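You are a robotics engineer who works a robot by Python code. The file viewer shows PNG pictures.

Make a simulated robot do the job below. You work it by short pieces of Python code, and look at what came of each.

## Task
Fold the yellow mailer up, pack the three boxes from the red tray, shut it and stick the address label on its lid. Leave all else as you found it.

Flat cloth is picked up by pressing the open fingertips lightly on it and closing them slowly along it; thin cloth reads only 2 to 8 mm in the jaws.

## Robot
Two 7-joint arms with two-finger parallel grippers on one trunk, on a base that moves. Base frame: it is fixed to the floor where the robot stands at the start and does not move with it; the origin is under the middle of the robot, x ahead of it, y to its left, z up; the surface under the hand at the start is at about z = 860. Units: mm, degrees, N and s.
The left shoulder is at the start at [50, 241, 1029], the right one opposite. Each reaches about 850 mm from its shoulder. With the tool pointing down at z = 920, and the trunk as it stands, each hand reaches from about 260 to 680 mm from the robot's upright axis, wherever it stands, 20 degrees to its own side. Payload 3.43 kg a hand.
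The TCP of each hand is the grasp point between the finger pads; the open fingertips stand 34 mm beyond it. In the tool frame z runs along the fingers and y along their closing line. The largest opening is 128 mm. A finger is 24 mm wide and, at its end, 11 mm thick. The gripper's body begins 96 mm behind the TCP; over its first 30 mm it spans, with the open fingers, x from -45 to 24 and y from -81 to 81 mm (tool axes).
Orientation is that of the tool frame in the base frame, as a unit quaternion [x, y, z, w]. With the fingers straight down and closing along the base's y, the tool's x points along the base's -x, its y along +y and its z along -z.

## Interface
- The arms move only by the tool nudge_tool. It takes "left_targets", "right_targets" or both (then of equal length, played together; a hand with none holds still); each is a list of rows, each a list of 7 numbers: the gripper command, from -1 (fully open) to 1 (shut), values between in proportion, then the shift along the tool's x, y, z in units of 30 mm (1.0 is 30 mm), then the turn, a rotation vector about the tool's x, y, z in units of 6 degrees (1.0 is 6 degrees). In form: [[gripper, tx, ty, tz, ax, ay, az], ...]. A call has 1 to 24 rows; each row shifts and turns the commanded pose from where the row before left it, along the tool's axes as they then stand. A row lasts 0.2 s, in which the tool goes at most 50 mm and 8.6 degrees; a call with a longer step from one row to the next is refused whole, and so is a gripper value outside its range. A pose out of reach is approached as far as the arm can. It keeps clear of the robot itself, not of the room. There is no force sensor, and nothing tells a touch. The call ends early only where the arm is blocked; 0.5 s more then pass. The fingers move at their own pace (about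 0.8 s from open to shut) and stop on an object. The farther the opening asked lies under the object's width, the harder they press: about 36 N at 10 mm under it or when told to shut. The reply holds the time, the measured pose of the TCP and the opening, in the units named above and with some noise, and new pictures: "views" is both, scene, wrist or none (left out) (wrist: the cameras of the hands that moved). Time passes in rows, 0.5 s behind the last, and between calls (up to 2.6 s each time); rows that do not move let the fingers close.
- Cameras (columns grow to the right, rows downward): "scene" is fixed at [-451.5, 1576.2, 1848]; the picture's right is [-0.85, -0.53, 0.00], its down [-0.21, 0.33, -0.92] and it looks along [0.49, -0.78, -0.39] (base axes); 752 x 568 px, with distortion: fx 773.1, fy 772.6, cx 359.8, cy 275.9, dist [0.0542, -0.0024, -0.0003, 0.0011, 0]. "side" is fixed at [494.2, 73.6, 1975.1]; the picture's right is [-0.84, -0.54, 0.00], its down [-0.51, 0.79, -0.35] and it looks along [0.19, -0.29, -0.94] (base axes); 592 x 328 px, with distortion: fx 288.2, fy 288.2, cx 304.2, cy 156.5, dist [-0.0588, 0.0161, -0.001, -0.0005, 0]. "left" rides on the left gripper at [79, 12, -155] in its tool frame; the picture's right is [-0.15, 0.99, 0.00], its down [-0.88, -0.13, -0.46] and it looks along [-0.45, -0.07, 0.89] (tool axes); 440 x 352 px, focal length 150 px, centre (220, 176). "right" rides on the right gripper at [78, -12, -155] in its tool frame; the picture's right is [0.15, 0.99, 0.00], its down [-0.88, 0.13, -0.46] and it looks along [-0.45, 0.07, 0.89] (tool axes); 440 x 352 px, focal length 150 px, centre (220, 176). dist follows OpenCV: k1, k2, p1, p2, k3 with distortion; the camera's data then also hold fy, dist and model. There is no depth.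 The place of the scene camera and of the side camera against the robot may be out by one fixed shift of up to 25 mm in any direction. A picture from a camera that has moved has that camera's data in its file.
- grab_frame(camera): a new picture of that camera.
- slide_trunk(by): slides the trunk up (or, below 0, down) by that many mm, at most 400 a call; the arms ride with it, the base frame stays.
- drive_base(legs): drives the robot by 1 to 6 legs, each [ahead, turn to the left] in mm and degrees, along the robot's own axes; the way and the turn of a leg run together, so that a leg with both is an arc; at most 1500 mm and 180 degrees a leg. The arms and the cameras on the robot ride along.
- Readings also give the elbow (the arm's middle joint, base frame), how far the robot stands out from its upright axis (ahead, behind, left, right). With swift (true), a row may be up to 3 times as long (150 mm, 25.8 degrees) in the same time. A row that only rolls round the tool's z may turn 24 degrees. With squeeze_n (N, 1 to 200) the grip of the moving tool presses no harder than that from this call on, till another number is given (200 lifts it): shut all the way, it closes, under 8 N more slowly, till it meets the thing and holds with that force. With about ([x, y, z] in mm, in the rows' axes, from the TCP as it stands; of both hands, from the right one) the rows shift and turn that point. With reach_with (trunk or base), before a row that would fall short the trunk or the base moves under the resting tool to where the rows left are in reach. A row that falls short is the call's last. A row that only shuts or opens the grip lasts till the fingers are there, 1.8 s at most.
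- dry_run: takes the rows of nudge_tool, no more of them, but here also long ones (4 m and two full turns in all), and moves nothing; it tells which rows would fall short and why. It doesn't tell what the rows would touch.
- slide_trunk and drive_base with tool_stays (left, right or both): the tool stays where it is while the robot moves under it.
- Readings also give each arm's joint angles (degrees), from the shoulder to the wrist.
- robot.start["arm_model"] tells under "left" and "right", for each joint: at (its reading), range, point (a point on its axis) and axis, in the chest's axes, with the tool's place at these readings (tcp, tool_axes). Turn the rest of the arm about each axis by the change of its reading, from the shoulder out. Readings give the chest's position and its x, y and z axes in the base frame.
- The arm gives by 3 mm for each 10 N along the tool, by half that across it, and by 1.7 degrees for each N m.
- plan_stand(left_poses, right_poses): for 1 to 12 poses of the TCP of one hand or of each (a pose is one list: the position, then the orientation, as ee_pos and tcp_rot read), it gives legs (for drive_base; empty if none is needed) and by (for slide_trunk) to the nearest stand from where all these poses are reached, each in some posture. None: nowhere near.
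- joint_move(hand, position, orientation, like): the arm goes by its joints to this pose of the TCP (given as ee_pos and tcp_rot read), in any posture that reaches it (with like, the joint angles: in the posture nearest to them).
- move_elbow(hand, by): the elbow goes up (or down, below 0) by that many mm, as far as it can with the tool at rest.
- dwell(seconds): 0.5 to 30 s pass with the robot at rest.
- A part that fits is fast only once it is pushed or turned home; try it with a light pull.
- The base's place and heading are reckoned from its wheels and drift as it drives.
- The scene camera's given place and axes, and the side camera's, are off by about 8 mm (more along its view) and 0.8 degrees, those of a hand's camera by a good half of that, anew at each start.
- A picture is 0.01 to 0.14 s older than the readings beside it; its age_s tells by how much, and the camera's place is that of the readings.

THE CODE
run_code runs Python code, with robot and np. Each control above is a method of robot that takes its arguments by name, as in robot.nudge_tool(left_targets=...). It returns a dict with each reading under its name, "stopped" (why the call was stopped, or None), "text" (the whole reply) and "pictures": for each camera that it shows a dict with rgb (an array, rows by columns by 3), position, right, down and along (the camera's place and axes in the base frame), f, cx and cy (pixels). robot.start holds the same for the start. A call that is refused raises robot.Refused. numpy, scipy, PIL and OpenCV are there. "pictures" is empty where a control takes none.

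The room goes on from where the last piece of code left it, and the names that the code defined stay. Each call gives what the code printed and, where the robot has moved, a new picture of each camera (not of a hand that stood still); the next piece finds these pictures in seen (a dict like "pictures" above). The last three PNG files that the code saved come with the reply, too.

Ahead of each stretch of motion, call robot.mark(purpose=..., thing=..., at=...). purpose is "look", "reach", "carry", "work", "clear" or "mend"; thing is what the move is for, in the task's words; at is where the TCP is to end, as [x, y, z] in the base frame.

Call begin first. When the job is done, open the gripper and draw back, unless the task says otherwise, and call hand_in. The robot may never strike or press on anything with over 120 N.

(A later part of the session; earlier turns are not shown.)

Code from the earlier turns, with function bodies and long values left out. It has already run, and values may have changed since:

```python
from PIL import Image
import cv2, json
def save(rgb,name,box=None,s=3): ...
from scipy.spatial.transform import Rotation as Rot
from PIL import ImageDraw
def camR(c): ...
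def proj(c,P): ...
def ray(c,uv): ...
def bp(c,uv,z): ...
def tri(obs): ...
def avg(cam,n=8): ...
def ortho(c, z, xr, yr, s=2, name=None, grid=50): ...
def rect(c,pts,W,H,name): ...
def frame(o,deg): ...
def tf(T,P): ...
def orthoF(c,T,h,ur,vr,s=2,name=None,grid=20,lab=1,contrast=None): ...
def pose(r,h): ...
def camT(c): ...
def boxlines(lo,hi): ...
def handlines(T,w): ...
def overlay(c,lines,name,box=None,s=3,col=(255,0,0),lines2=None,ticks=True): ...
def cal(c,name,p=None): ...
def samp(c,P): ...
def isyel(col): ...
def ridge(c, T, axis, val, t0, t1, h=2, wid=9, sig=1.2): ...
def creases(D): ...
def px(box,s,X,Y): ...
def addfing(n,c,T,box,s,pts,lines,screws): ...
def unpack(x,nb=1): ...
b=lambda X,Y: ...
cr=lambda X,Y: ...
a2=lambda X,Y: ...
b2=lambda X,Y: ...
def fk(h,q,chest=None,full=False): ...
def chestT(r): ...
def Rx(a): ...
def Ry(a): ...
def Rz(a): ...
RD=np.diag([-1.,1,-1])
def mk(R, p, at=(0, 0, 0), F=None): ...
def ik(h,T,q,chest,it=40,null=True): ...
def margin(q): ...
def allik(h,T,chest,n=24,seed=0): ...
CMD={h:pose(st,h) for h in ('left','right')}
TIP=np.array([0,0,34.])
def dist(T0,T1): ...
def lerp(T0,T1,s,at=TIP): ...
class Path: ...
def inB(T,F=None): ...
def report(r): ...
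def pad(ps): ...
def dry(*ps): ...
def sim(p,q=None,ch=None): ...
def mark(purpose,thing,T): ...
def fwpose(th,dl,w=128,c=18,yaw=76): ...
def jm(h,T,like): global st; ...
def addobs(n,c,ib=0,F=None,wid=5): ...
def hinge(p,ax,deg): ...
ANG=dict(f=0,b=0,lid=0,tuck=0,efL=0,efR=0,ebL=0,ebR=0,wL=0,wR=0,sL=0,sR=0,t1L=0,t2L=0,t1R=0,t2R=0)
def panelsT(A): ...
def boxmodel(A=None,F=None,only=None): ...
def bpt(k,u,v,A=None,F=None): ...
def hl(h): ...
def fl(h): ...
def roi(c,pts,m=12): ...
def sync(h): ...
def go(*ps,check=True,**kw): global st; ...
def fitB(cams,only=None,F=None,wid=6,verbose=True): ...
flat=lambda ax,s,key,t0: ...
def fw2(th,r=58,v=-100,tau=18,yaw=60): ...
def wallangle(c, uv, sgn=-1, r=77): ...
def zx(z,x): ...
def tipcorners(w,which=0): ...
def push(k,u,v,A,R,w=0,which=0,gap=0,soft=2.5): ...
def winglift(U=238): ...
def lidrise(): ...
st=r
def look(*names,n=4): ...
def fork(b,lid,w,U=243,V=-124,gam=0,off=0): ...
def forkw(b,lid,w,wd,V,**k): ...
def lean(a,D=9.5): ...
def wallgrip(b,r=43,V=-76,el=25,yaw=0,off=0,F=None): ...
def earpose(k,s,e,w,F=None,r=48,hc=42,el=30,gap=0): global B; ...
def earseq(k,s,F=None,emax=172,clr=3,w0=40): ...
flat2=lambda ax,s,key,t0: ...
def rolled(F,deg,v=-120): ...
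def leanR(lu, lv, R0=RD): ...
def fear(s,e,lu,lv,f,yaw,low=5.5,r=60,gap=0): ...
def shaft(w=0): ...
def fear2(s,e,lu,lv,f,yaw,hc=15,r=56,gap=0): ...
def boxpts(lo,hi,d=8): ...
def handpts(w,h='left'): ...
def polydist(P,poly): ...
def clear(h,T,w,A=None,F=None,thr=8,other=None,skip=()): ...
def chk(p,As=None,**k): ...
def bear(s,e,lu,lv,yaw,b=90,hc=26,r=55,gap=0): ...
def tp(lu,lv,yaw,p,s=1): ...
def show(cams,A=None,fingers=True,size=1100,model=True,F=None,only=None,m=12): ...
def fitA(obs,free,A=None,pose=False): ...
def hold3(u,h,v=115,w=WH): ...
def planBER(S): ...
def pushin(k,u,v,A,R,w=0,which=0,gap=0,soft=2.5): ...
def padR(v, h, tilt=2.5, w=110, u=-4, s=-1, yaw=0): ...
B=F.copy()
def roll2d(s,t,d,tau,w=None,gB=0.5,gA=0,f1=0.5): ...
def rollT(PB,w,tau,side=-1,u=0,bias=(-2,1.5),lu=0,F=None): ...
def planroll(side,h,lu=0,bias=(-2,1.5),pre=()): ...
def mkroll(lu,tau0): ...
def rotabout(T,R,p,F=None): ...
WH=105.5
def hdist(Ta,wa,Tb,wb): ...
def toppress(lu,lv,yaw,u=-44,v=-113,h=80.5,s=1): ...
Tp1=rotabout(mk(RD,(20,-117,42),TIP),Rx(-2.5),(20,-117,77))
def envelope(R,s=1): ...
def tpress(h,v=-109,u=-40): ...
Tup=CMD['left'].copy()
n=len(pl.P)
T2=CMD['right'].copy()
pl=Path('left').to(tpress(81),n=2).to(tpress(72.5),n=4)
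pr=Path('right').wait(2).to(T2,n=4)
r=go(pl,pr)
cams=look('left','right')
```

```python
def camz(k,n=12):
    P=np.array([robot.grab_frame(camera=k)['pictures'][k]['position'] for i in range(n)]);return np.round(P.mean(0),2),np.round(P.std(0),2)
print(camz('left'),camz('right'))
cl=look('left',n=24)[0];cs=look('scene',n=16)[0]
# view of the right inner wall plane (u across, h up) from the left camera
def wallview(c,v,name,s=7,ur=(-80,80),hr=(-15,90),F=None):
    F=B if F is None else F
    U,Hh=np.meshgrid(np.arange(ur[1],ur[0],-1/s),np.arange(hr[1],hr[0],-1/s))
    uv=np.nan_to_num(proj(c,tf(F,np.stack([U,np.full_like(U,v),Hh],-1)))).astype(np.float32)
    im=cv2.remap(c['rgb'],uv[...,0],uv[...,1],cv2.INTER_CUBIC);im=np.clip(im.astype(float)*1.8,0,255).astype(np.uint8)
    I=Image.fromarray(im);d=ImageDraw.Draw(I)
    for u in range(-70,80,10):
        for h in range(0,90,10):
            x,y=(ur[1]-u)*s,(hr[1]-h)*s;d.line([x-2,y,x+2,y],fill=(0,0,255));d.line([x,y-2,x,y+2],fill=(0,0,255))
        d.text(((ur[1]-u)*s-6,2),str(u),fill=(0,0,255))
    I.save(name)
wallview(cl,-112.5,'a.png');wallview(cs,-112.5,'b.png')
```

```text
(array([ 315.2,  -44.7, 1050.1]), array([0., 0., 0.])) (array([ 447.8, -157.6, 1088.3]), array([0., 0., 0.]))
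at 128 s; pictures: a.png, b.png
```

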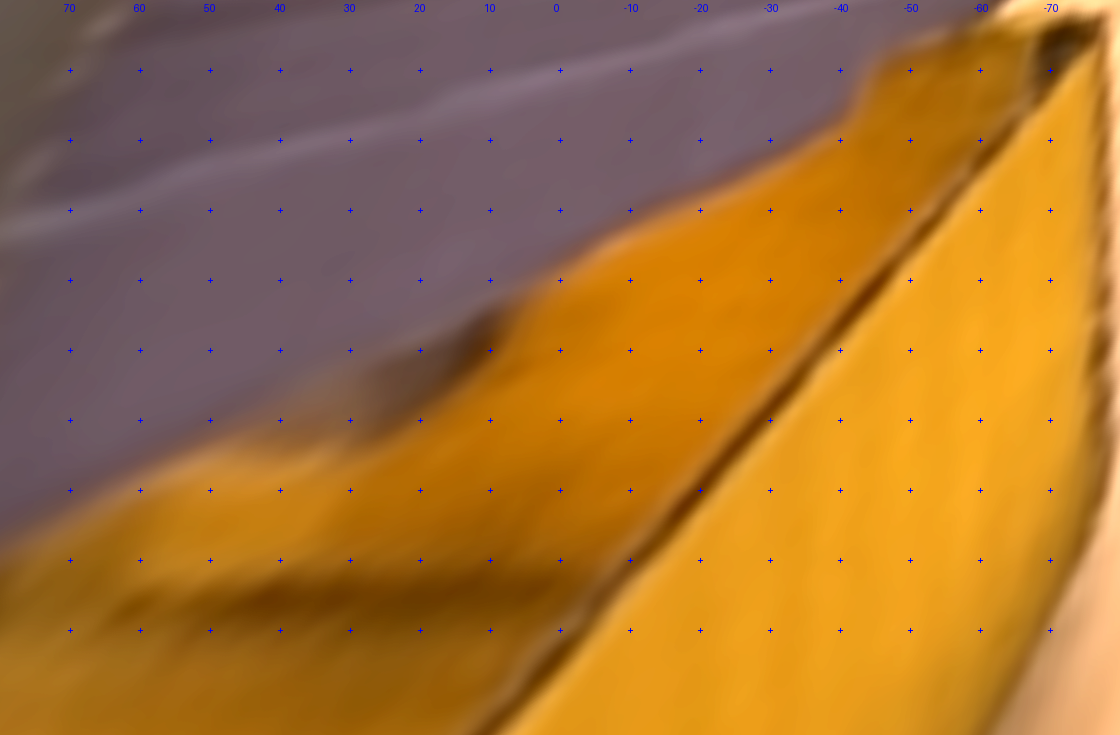

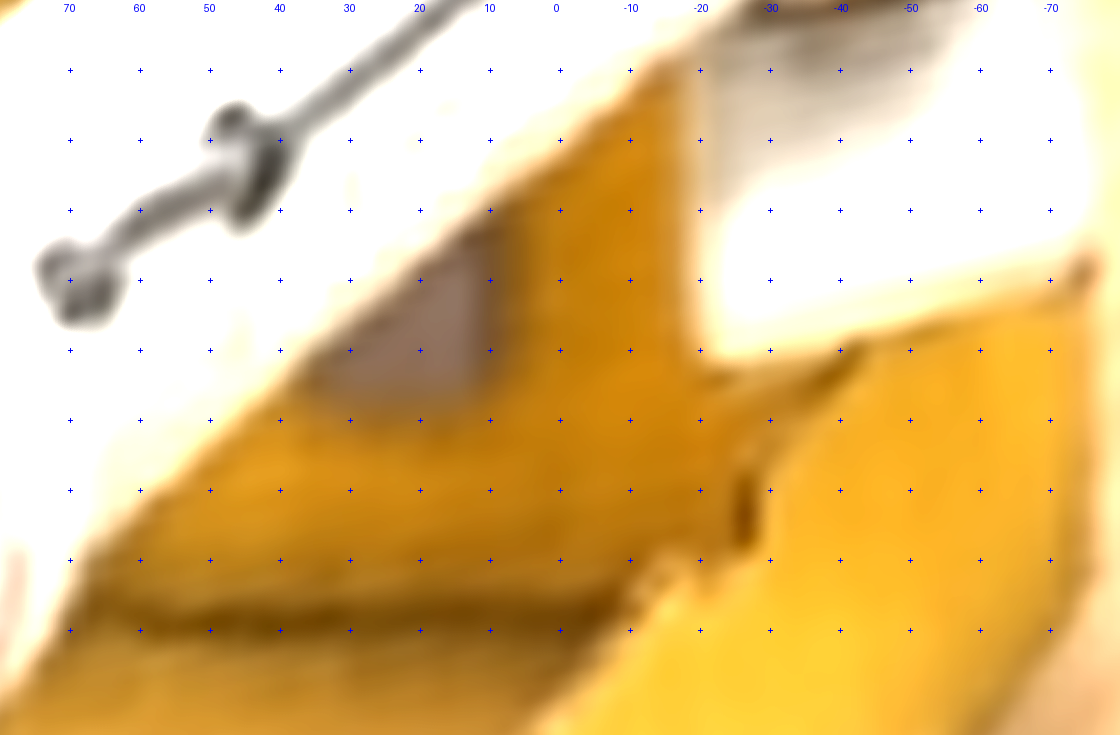

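```python
pl=Path('left').wait(2).to(tpress(89),n=2)
pr=Path('right').to(mk(RD,(20,-117,41.5),TIP),w=8,n=1).to(mk(RD,(20,-115,42),TIP),w=24,n=1).wait(2)
mark('work','check that the right wall of the yellow mailer holds',pr.P[-1][0])
r=go(pl,pr)
cams=look('left','right','scene',n=8)
overlay(cams[0],[],'a.png',(200,120,300,215),9);overlay(cams[1],[],'b.png',(190,70,280,220),6);wallview(cams[2],-112.5,'c.png')
```

```text
4 rows: every row is in reach
t 129.7 stopped None chest [28.9, -0.7, 1028.9] [33.8, 1.8, 0.1]
left tipB [ -48.5 -119.5   97.8] err(B) [-0.8 -0.5 -1.1] rot [-0.3  0.1  0.2] w 0.1 q [103, 24, -87, 117, 70, -46, 139]
right tipB [  19.7 -113.1   41.5] err(B) [-0.3  2.  -0.5] rot [ 0.1  0.  -0.2] w 24.5 q [106, 29, -87, 84, -77, 102, -128]
at 130 s; pictures: scene, right, left, side, a.png, b.png, c.png
```

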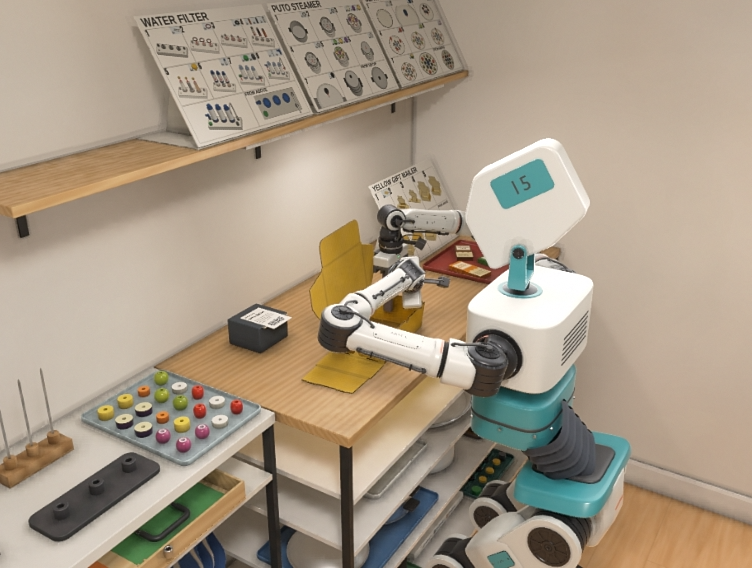

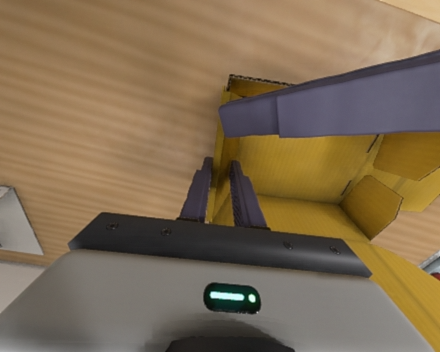

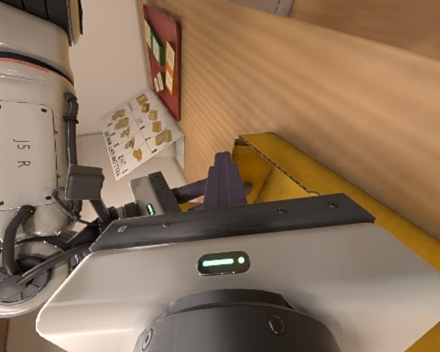

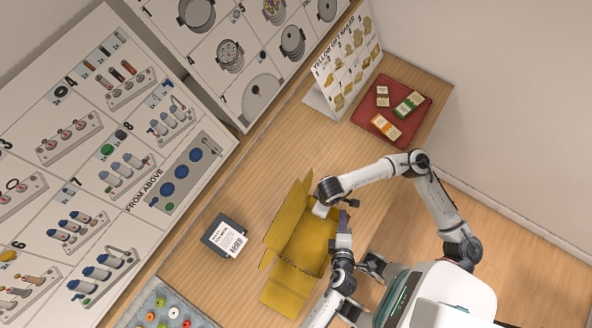

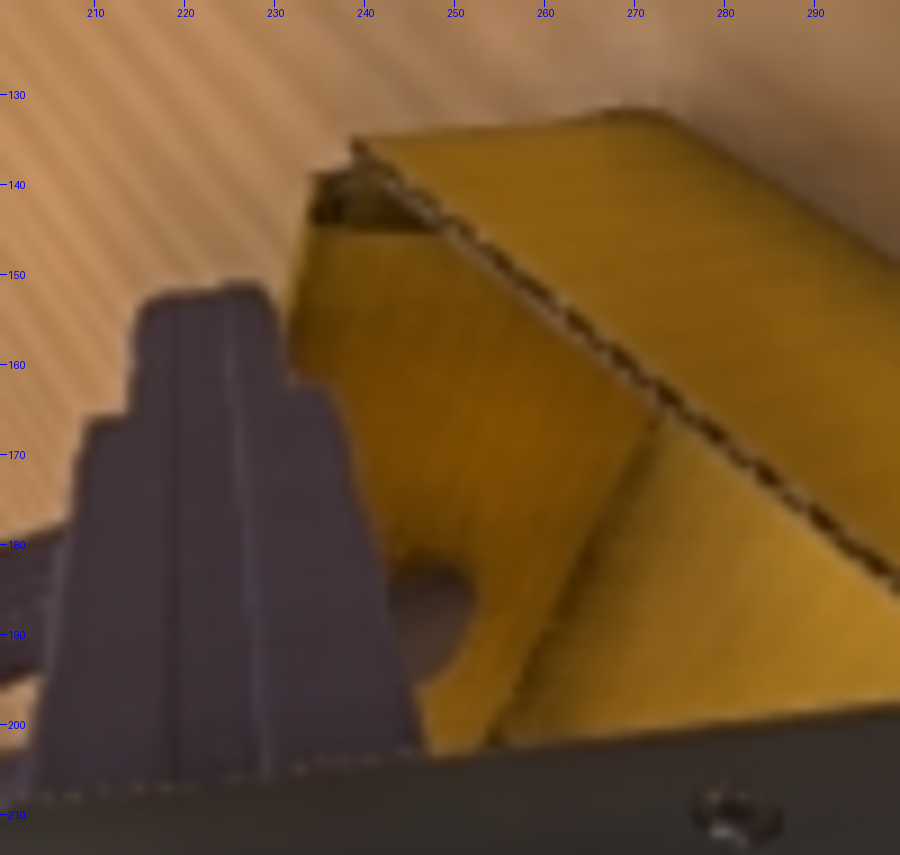

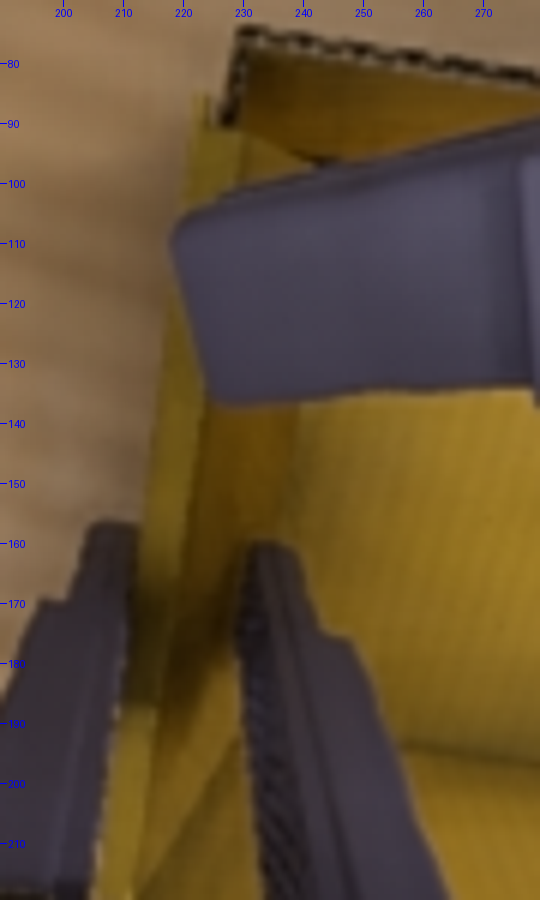

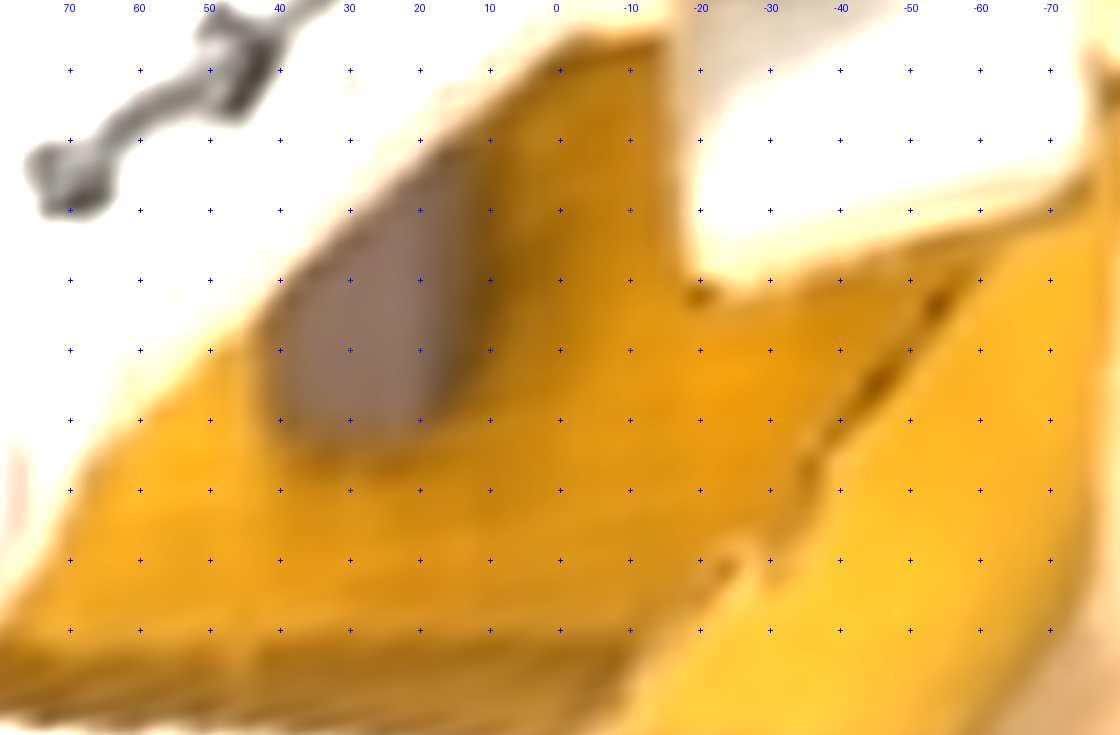

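```python
cams=look('left','right','side','scene')
ANG.update(f=82,b=83,sR=87,t1R=70,t2R=93)
show([cams[1],cams[2],cams[3]],m=12)
Rf=leanR(-6,48,Rz(7)@RD)
Cn=(tipcorners(0)-TIP)@Rf.T;print(np.round(Cn,1))
def footL(v,h,u=-22,R=None):
    # leading edge at v, lowest corner at h
    R=Rf if R is None else R;Cn=(tipcorners(0)-TIP)@R.T
    return mk(R,(u,v-Cn[:,1].min(),h-Cn[:,2].min()),TIP)
Tp0=mk(RD,(20,-117,42),TIP)
pl=Path('left').via([tpress(95,-85,-36),footL(-72,50,-26),footL(-92,12),footL(-108,7)],v=24).to(footL(-108.5,0.5),n=2)
chk(pl,{'sR':90,'t1R':85,'t2R':95},other=(Tp0,9),thr=12);sim(pl)
```

```text
[[ 12.9  -5.9   7.9]
 [ 10.9   8.6  -8.4]
 [-10.9  -8.6   8.4]
 [-12.9   5.9  -7.9]]
0 [-43, -97, 100] 0 []
1 [-37, -83, 87] 0 []
2 [-31, -73, 70] 0 []
3 [-25, -70, 48] 0 []
4 [-23, -81, 27] 0 ['tip-HAND 24', 'body-HAND 24']
5 [-22, -99, 15] 0 ['tip-floor 6', 'tip-efR 9', 'tip-sR 12', 'tip-t2R 5', 'tip-table 7', 'tip-HAND 21', 'body-HAND 17']
6 [-22, -100, 12] 0 ['tip-floor 3', 'tip-efR 9', 'tip-sR 12', 'tip-t2R 5', 'tip-table 4', 'tip-HAND 23', 'body-HAND 20']
7 [-22, -100, 9] 0 ['tip-floor 0', 'tip-efR 8', 'tip-sR 12', 'tip-t2R 5', 'tip-table 0', 'tip-HAND 24', 'body-HAND 22']
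[(25, 0), (28, 0), (33, 0), (37, 0), (38, 0), (40, 0), (40, 0), (40, 0)] [ 91.  25. -88. 104.  93. -44.  90.]
at 130 s; pictures: a.png, b.png, c.png
```

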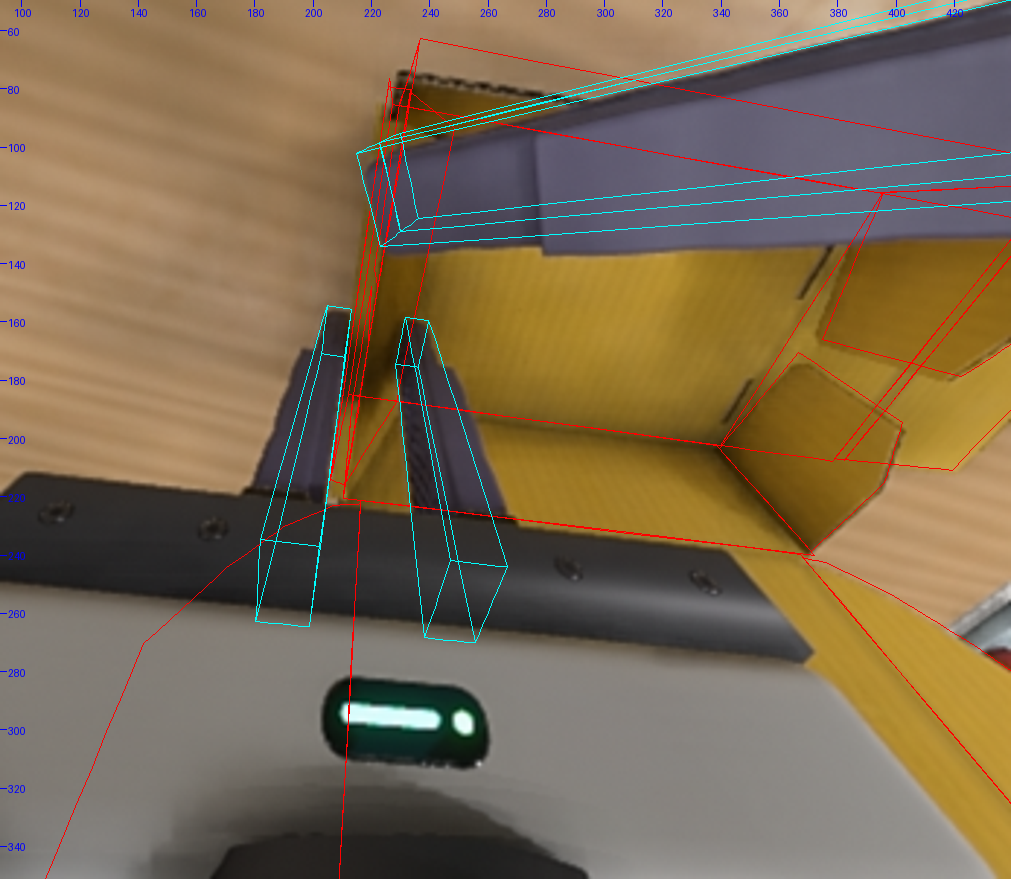

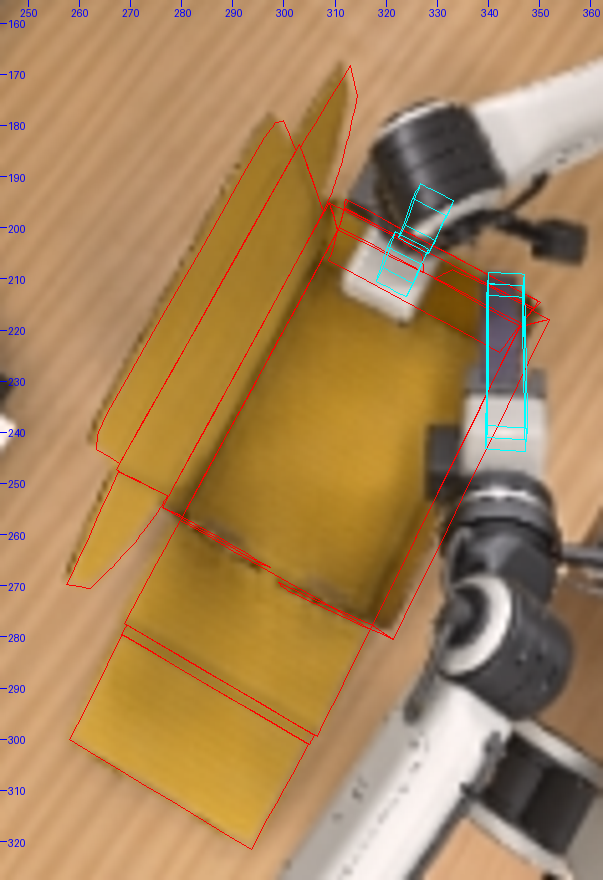

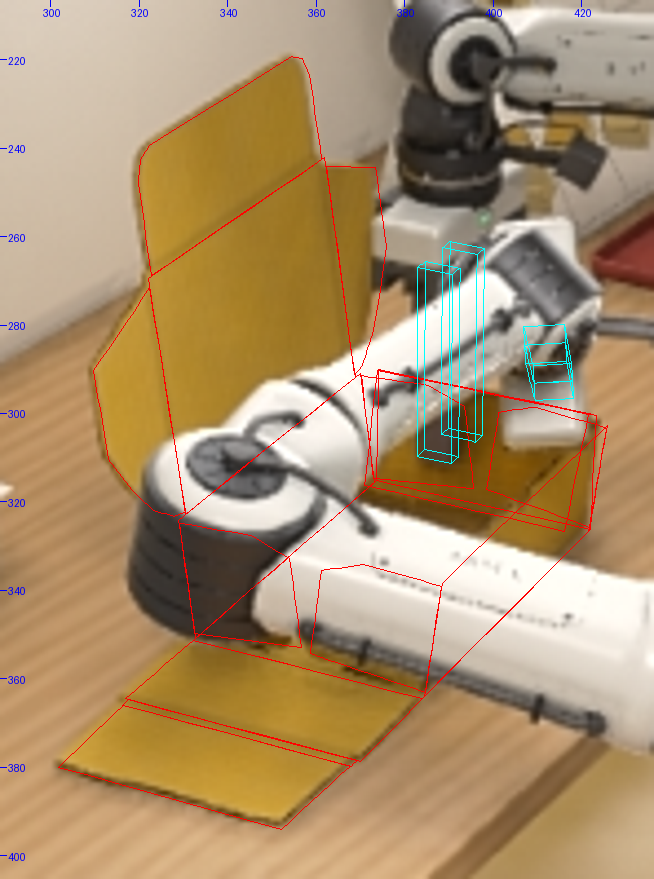

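```python
def Ry(a): return Rot.from_euler('y',a,degrees=True).as_matrix()
Rf=Ry(-5)@leanR(0,49,RD)
pl=Path('left').via([tpress(95,-85,-36),footL(-72,50,-26),footL(-92,12),footL(-107.5,7)],v=24).to(footL(-108,0.5),n=2)
pr=Path('right').to(Tp0,w=10,n=1).wait(1,4).wait(len(pl.P)-2)
mark('mend','foot of the right inner wall of the yellow mailer',pl.P[-1][0])
r=go(pl,pr)
cams=look('left','right','side','scene')
ANG.update(f=85,b=84,sR=90,t1R=85,t2R=95)
show([cams[0],cams[1],cams[3]],only=['sR','t2R','efR','floor'],m=12)
```

```text
9 rows: every row is in reach
t 132.3 stopped None chest [28.0, -0.1, 1028.2] [33.8, 1.8, 0.1]
left tipB [-21.6 -98.9  10.6] err(B) [0.5 1.9 0.8] rot [-0.   0.2 -0.2] w 0.1 q [93, 26, -90, 103, 97, -42, 78]
right tipB [  19.1 -116.    39.7] err(B) [-0.9  1.1 -2.3] rot [ 0.1  0.  -0.1] w 8.1 q [106, 30, -87, 85, -78, 102, -128]
at 132 s; pictures: scene, right, left, side, a.png, b.png, c.png
```

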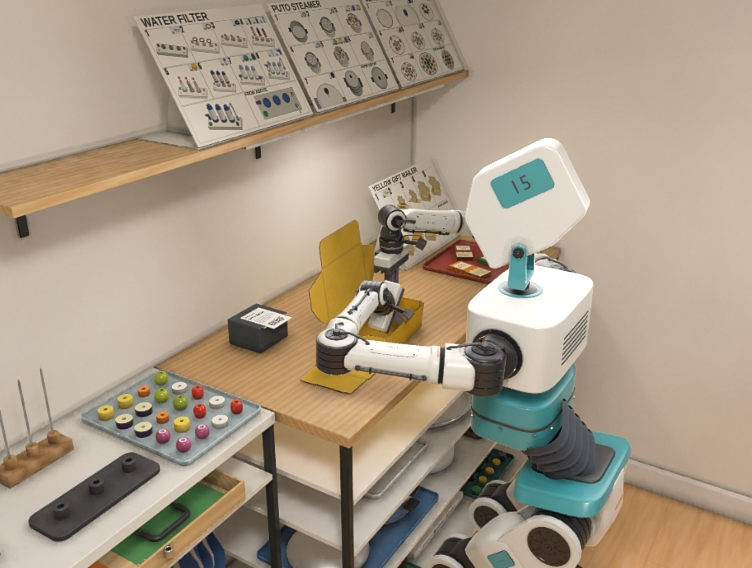

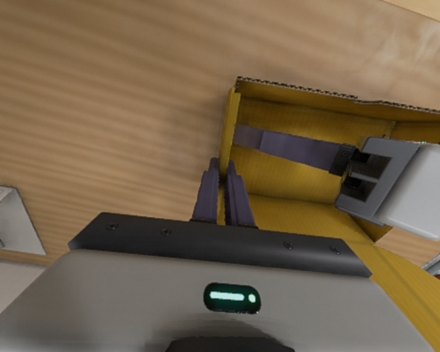

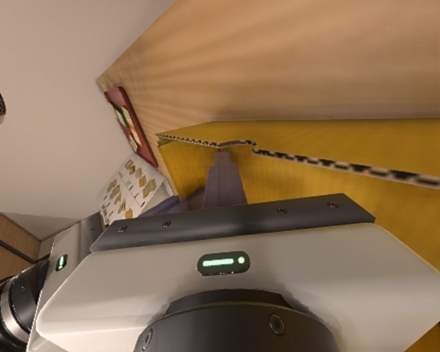

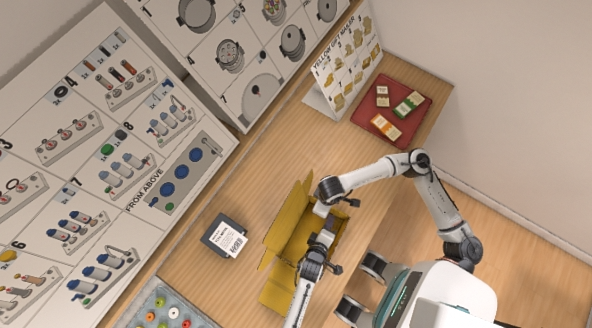

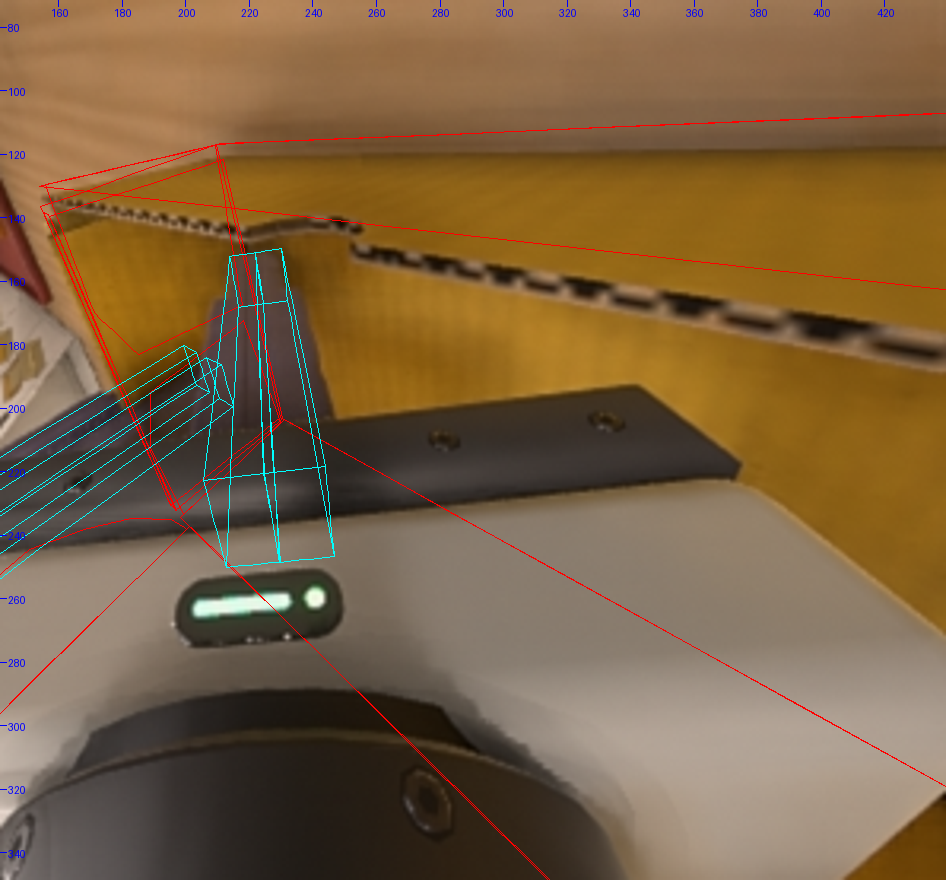

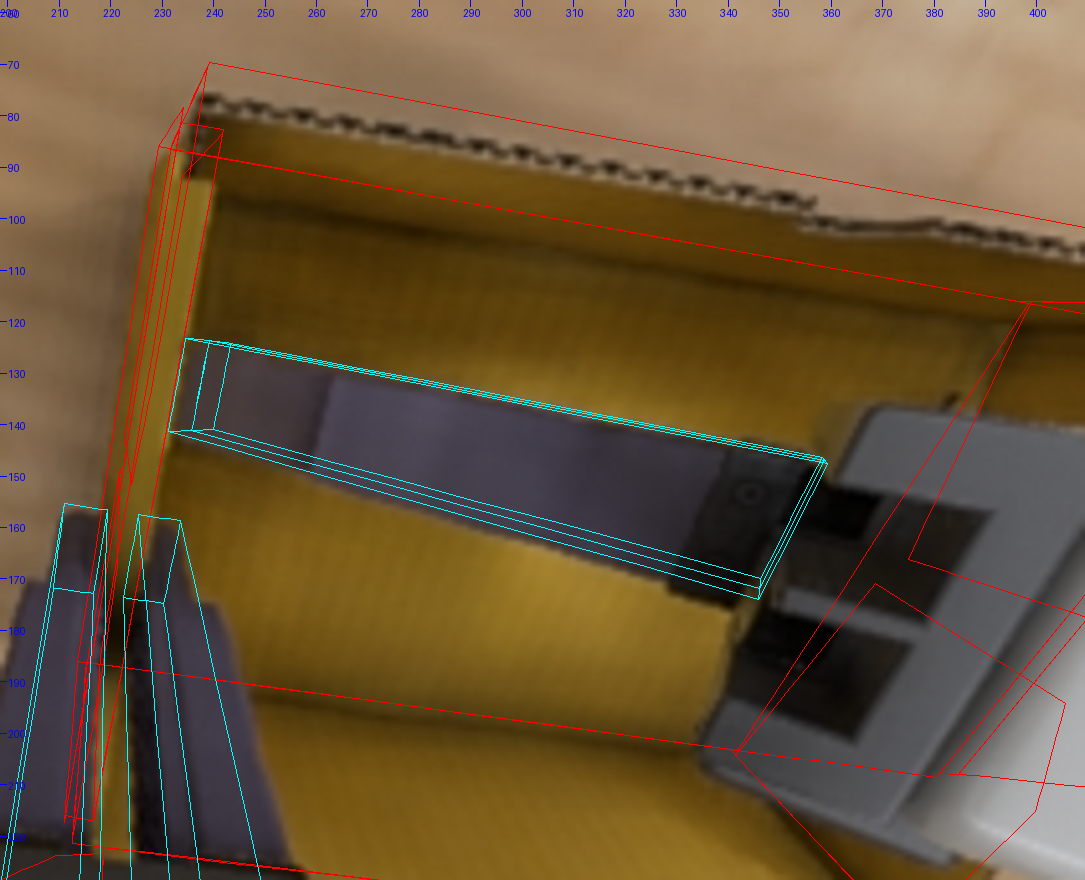

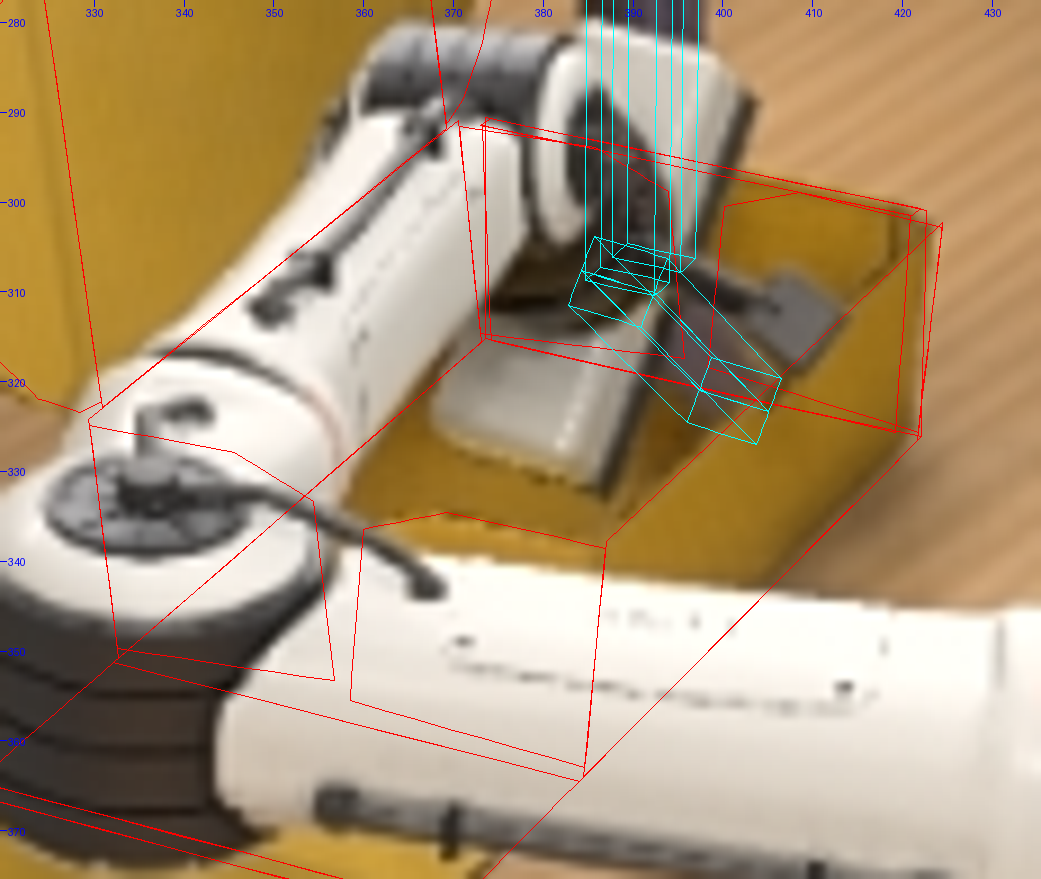

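```python
B=B@frame([4,0,0],0)
def topR(x,h,tau,w=27,u=14,s=-1): return rollT((x,h),w,tau,s,u,bias=(0,0))
pr=Path('right').to(topR(-129,43,2),w=27,n=2).via([topR(-126.5,46,15),topR(-125,50.5,25),topR(-123.8,55,35),topR(-123,60,45),topR(-122.3,62,55)],a=7.5,rnd=.2).to(topR(-121.2,51.5,55),n=4)
chk(pr,thr=10,skip=('sR','t1R','t2R','efR','ebR'));sim(pr)
mark('mend','top of the right inner wall of the yellow mailer',pr.P[-1][0])
r=go(pr)
cams=look('left','right','side','scene')
show([cams[0],cams[1],cams[3]],only=['sR','t2R','efR','floor','b'],m=12)
def rd():
    T=inB(pose(st,'right'));w=st['right_gripper_width'];print('R: B',np.round(tf(T,[0,-w/2,34]),1),'A',np.round(tf(T,[0,w/2,34]),1))
    C=tf(inB(pose(st,'left')),tipcorners(0));print('L: lead',np.round(C[:,1].min(),1),'low',np.round(C[:,2].min(),1))
rd()
```

```text
0 [15, -116, 43] 16 ['tip-HAND 22', 'body-HAND 23']
1 [14, -116, 43] 27 ['tip-HAND 20', 'body-HAND 25']
2 [14, -114, 47] 27 ['tip-HAND 20']
3 [14, -114, 50] 27 ['tip-HAND 21']
4 [14, -113, 54] 27 ['tip-HAND 25']
5 [14, -113, 58] 27 []
6 [14, -113, 63] 27 []
7 [14, -113, 67] 27 []
8 [14, -114, 71] 27 []
9 [14, -115, 73] 27 []
10 [14, -114, 70] 27 []
11 [14, -114, 68] 27 []
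12 [14, -114, 65] 27 []
13 [14, -113, 63] 27 []
[(15, 0), (16, 0), (20, 0), (23, 0), (26, 0), (28, 0), (28, 0), (25, 0), (21, 0), (17, 0), (17, 0), (18, 0), (18, 0), (18, 0)] [  79.   54.  -65.   84.  -49.   81. -154.]
14 rows: every row is in reach
t 135.5 stopped None chest [27.6, 0.9, 1033.9] [33.8, 1.8, 0.1]
left tipB [-25.8 -98.7  10.5] err(B) [0.2 2.  0.8] rot [-0.2  0.1 -0.1] w 0.1 q [92, 26, -90, 103, 96, -42, 78]
right tipB [  12.5 -113.3   67. ] err(B) [-1.5  0.1  4.4] rot [-0.2 -0.1 -0.2] w 27.8 q [80, 54, -67, 84, -48, 80, -155]
R: B [  12.6 -121.2   55.6] A [  12.5 -105.3   78.4]
L: lead -106.0 low 1.3
at 136 s; pictures: scene, right, side, a.png, b.png, c.png
```

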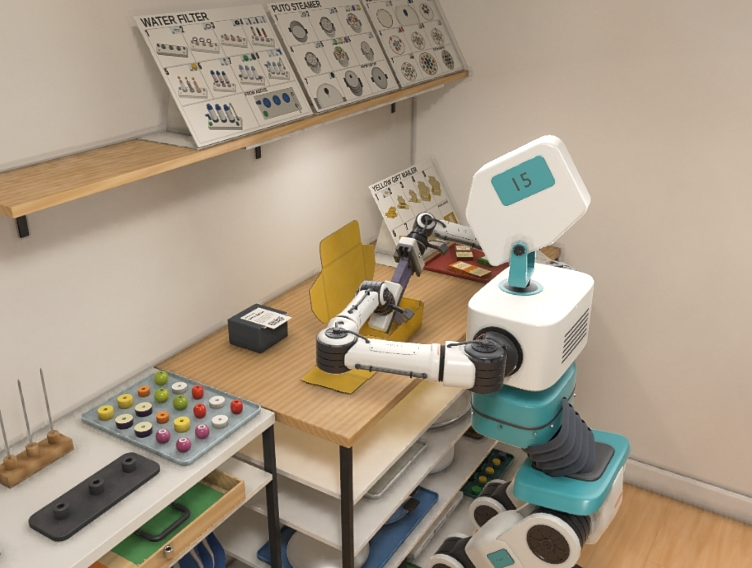

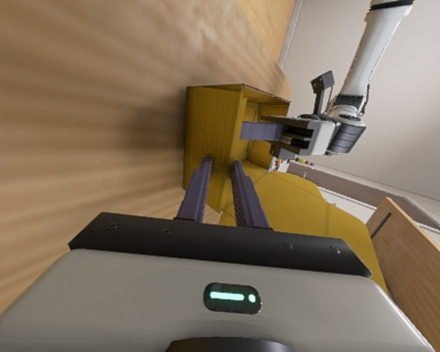

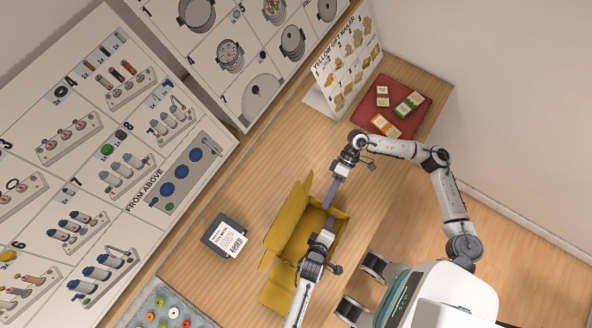

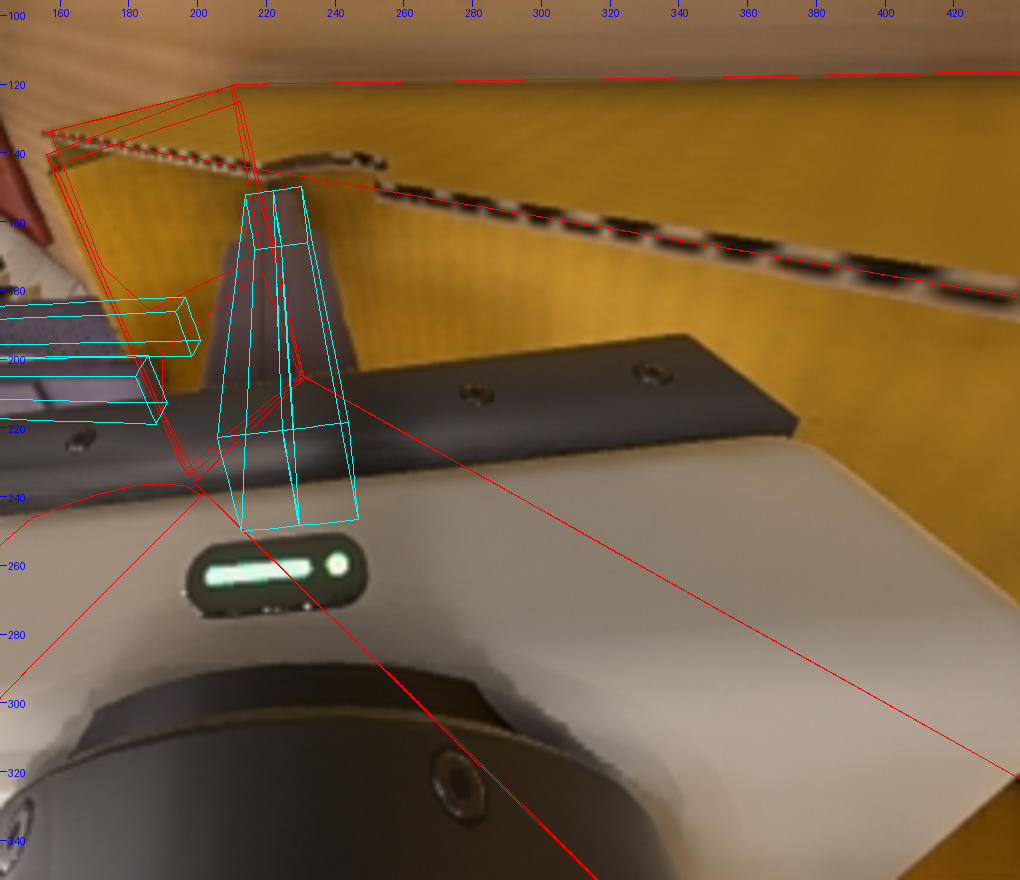

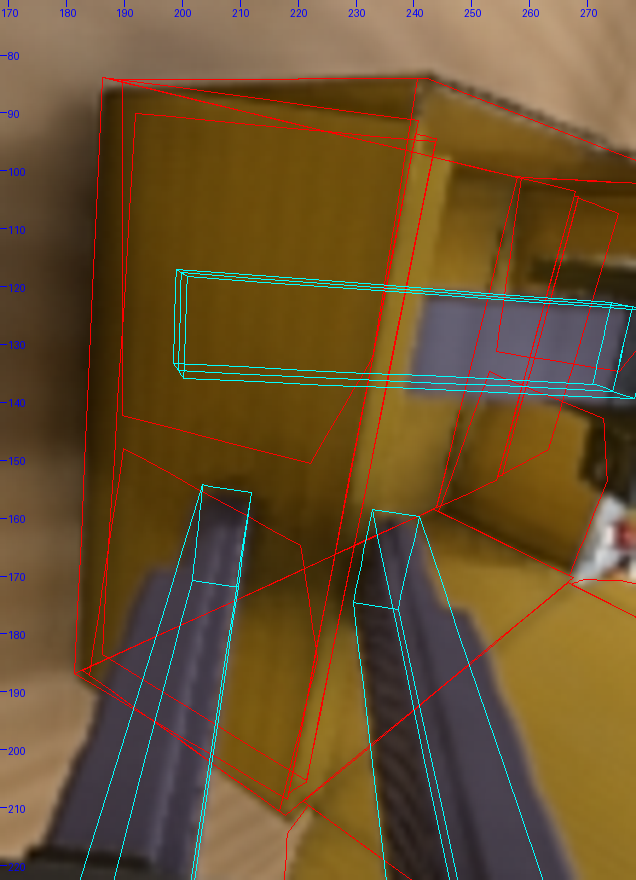

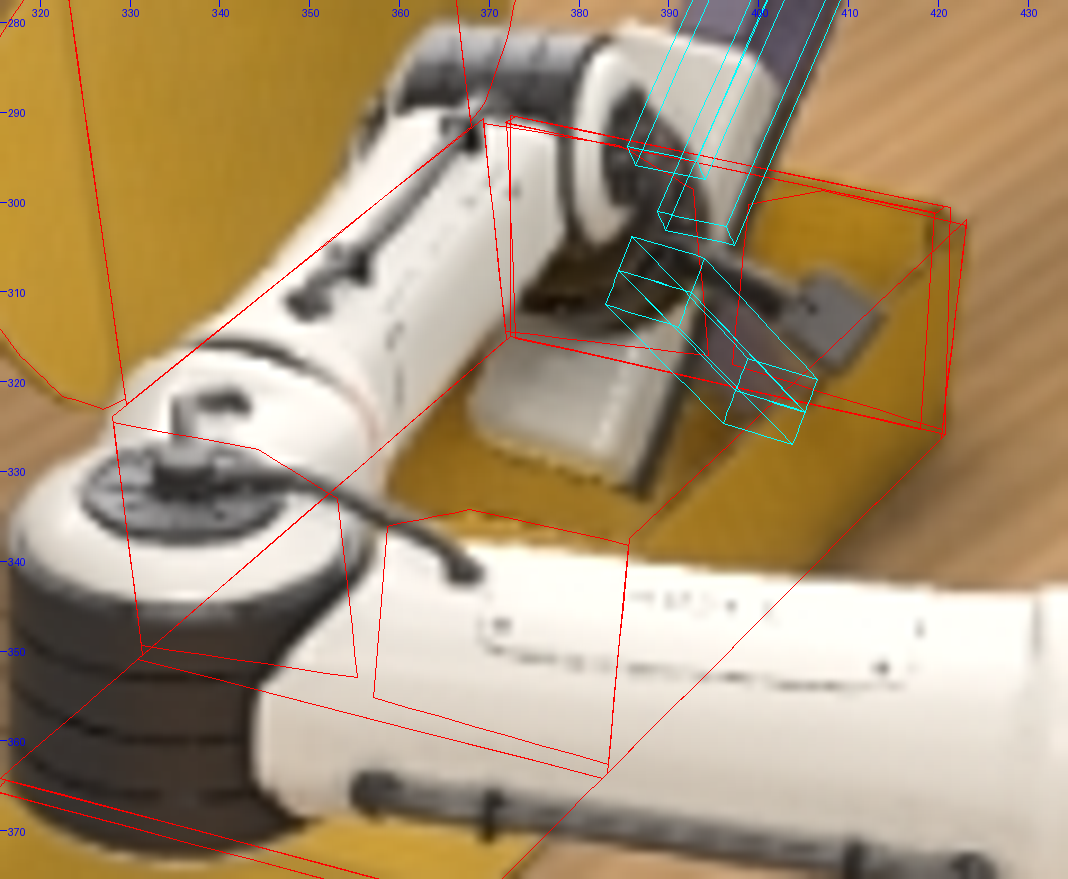

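```python
H={}
def snap(k): H[k]=(look('left','right','side','scene',n=8),dict(st))
snap('pre')
pl=Path('left').to(footL(-108,5.5,-26),n=1).to(footL(-119.5,6,-26),n=5)
mark('work','press the right inner wall of the yellow mailer out against the ears',pl.P[-1][0])
r=go(pl);rd();snap('push')
def side_by(keys,ci,box,s,name):
    ims=[overlay(H[k][0][ci],[],None,box,s) for k in keys]
    I=Image.new('RGB',(sum(i.width for i in ims),ims[0].height))
    for k,i in enumerate(ims): I.paste(i,(k*i.width,0))
    I.save(name)
side_by(['pre','push'],1,(180,75,290,215),5,'a.png');side_by(['pre','push'],3,(305,210,385,300),7,'b.png')
```

```text
6 rows: every row is in reach
t 137.0 stopped None chest [28.0, 1.0, 1033.8] [33.8, 1.8, 0.1]
left tipB [ -25.4 -107.6   12. ] err(B) [ 0.7  4.4 -3. ] rot [-0.7  0.2 -0.2] w 0.1 q [92, 24, -90, 102, 96, -42, 80]
right tipB [  14.2 -113.3   65.5] err(B) [0.2 0.2 3. ] rot [ 0.1 -0.1 -0.2] w 28.1 q [80, 54, -67, 84, -48, 81, -155]
R: B [  14.3 -121.4   54. ] A [  14.2 -105.2   77. ]
L: lead -114.9 low 2.8
at 137 s; pictures: scene, left, side, a.png, b.png
```

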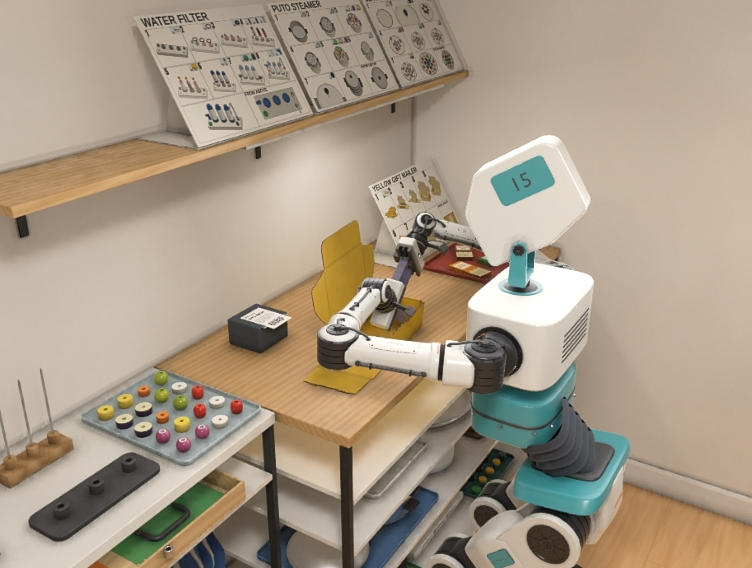

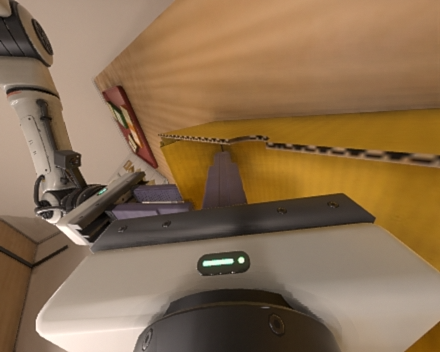

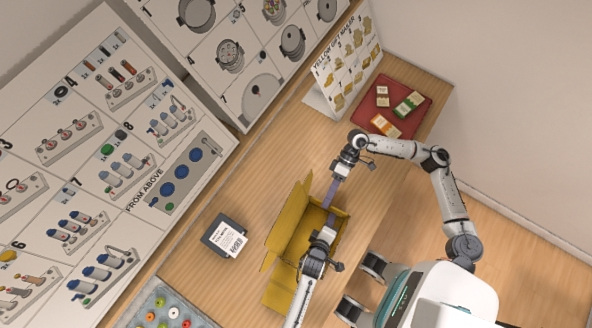

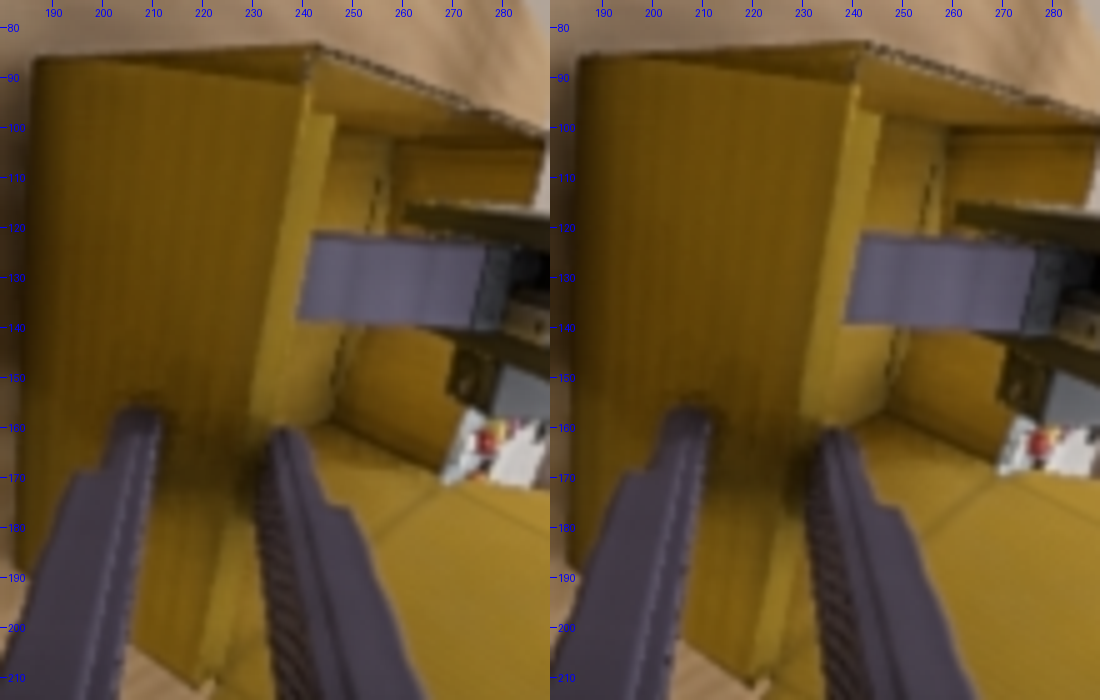

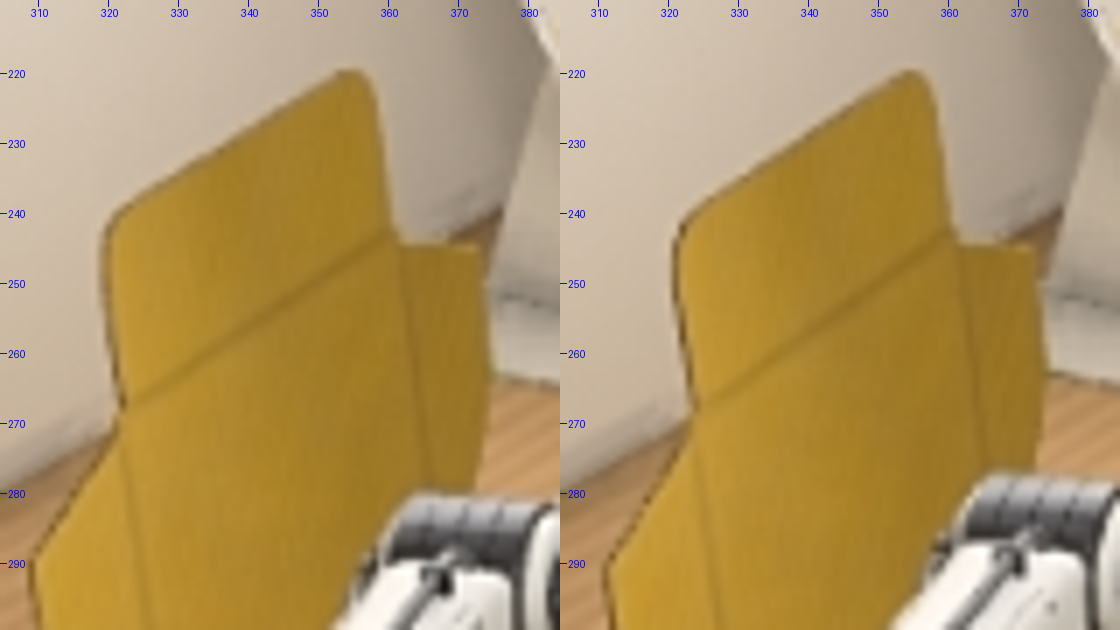

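```python
pl=Path('left').to(footL(-121,6,-26),n=2).wait(2)
pr=Path('right').to(topR(-120.3,47,55),n=4)
mark('work','press the top of the right inner wall of the yellow mailer down',pr.P[-1][0])
r=go(pl,pr);rd();snap('press')
side_by(['pre','push','press'],1,(215,75,270,215),6,'a.png');side_by(['pre','push','press'],3,(305,210,385,300),5,'b.png');side_by(['pre','push','press'],0,(150,120,230,215),5,'c.png')
```

```text
4 rows: every row is in reach
t 137.8 stopped None chest [27.6, 1.1, 1033.9] [33.8, 1.8, 0.1]
left tipB [ -26.1 -109.5   11.9] err(B) [-0.1  3.9 -2.9] rot [-1.1  0.1 -0.2] w 0.1 q [92, 24, -90, 102, 96, -42, 80]
right tipB [  14.5 -113.7   65.2] err(B) [ 0.3 -1.2  7.1] rot [-0.2 -0.2 -0.4] w 28.0 q [80, 54, -66, 84, -48, 80, -156]
R: B [  14.6 -121.7   53.7] A [  14.4 -105.7   76.7]
L: lead -116.9 low 2.8
at 138 s; pictures: scene, side, a.png, b.png, c.png
```

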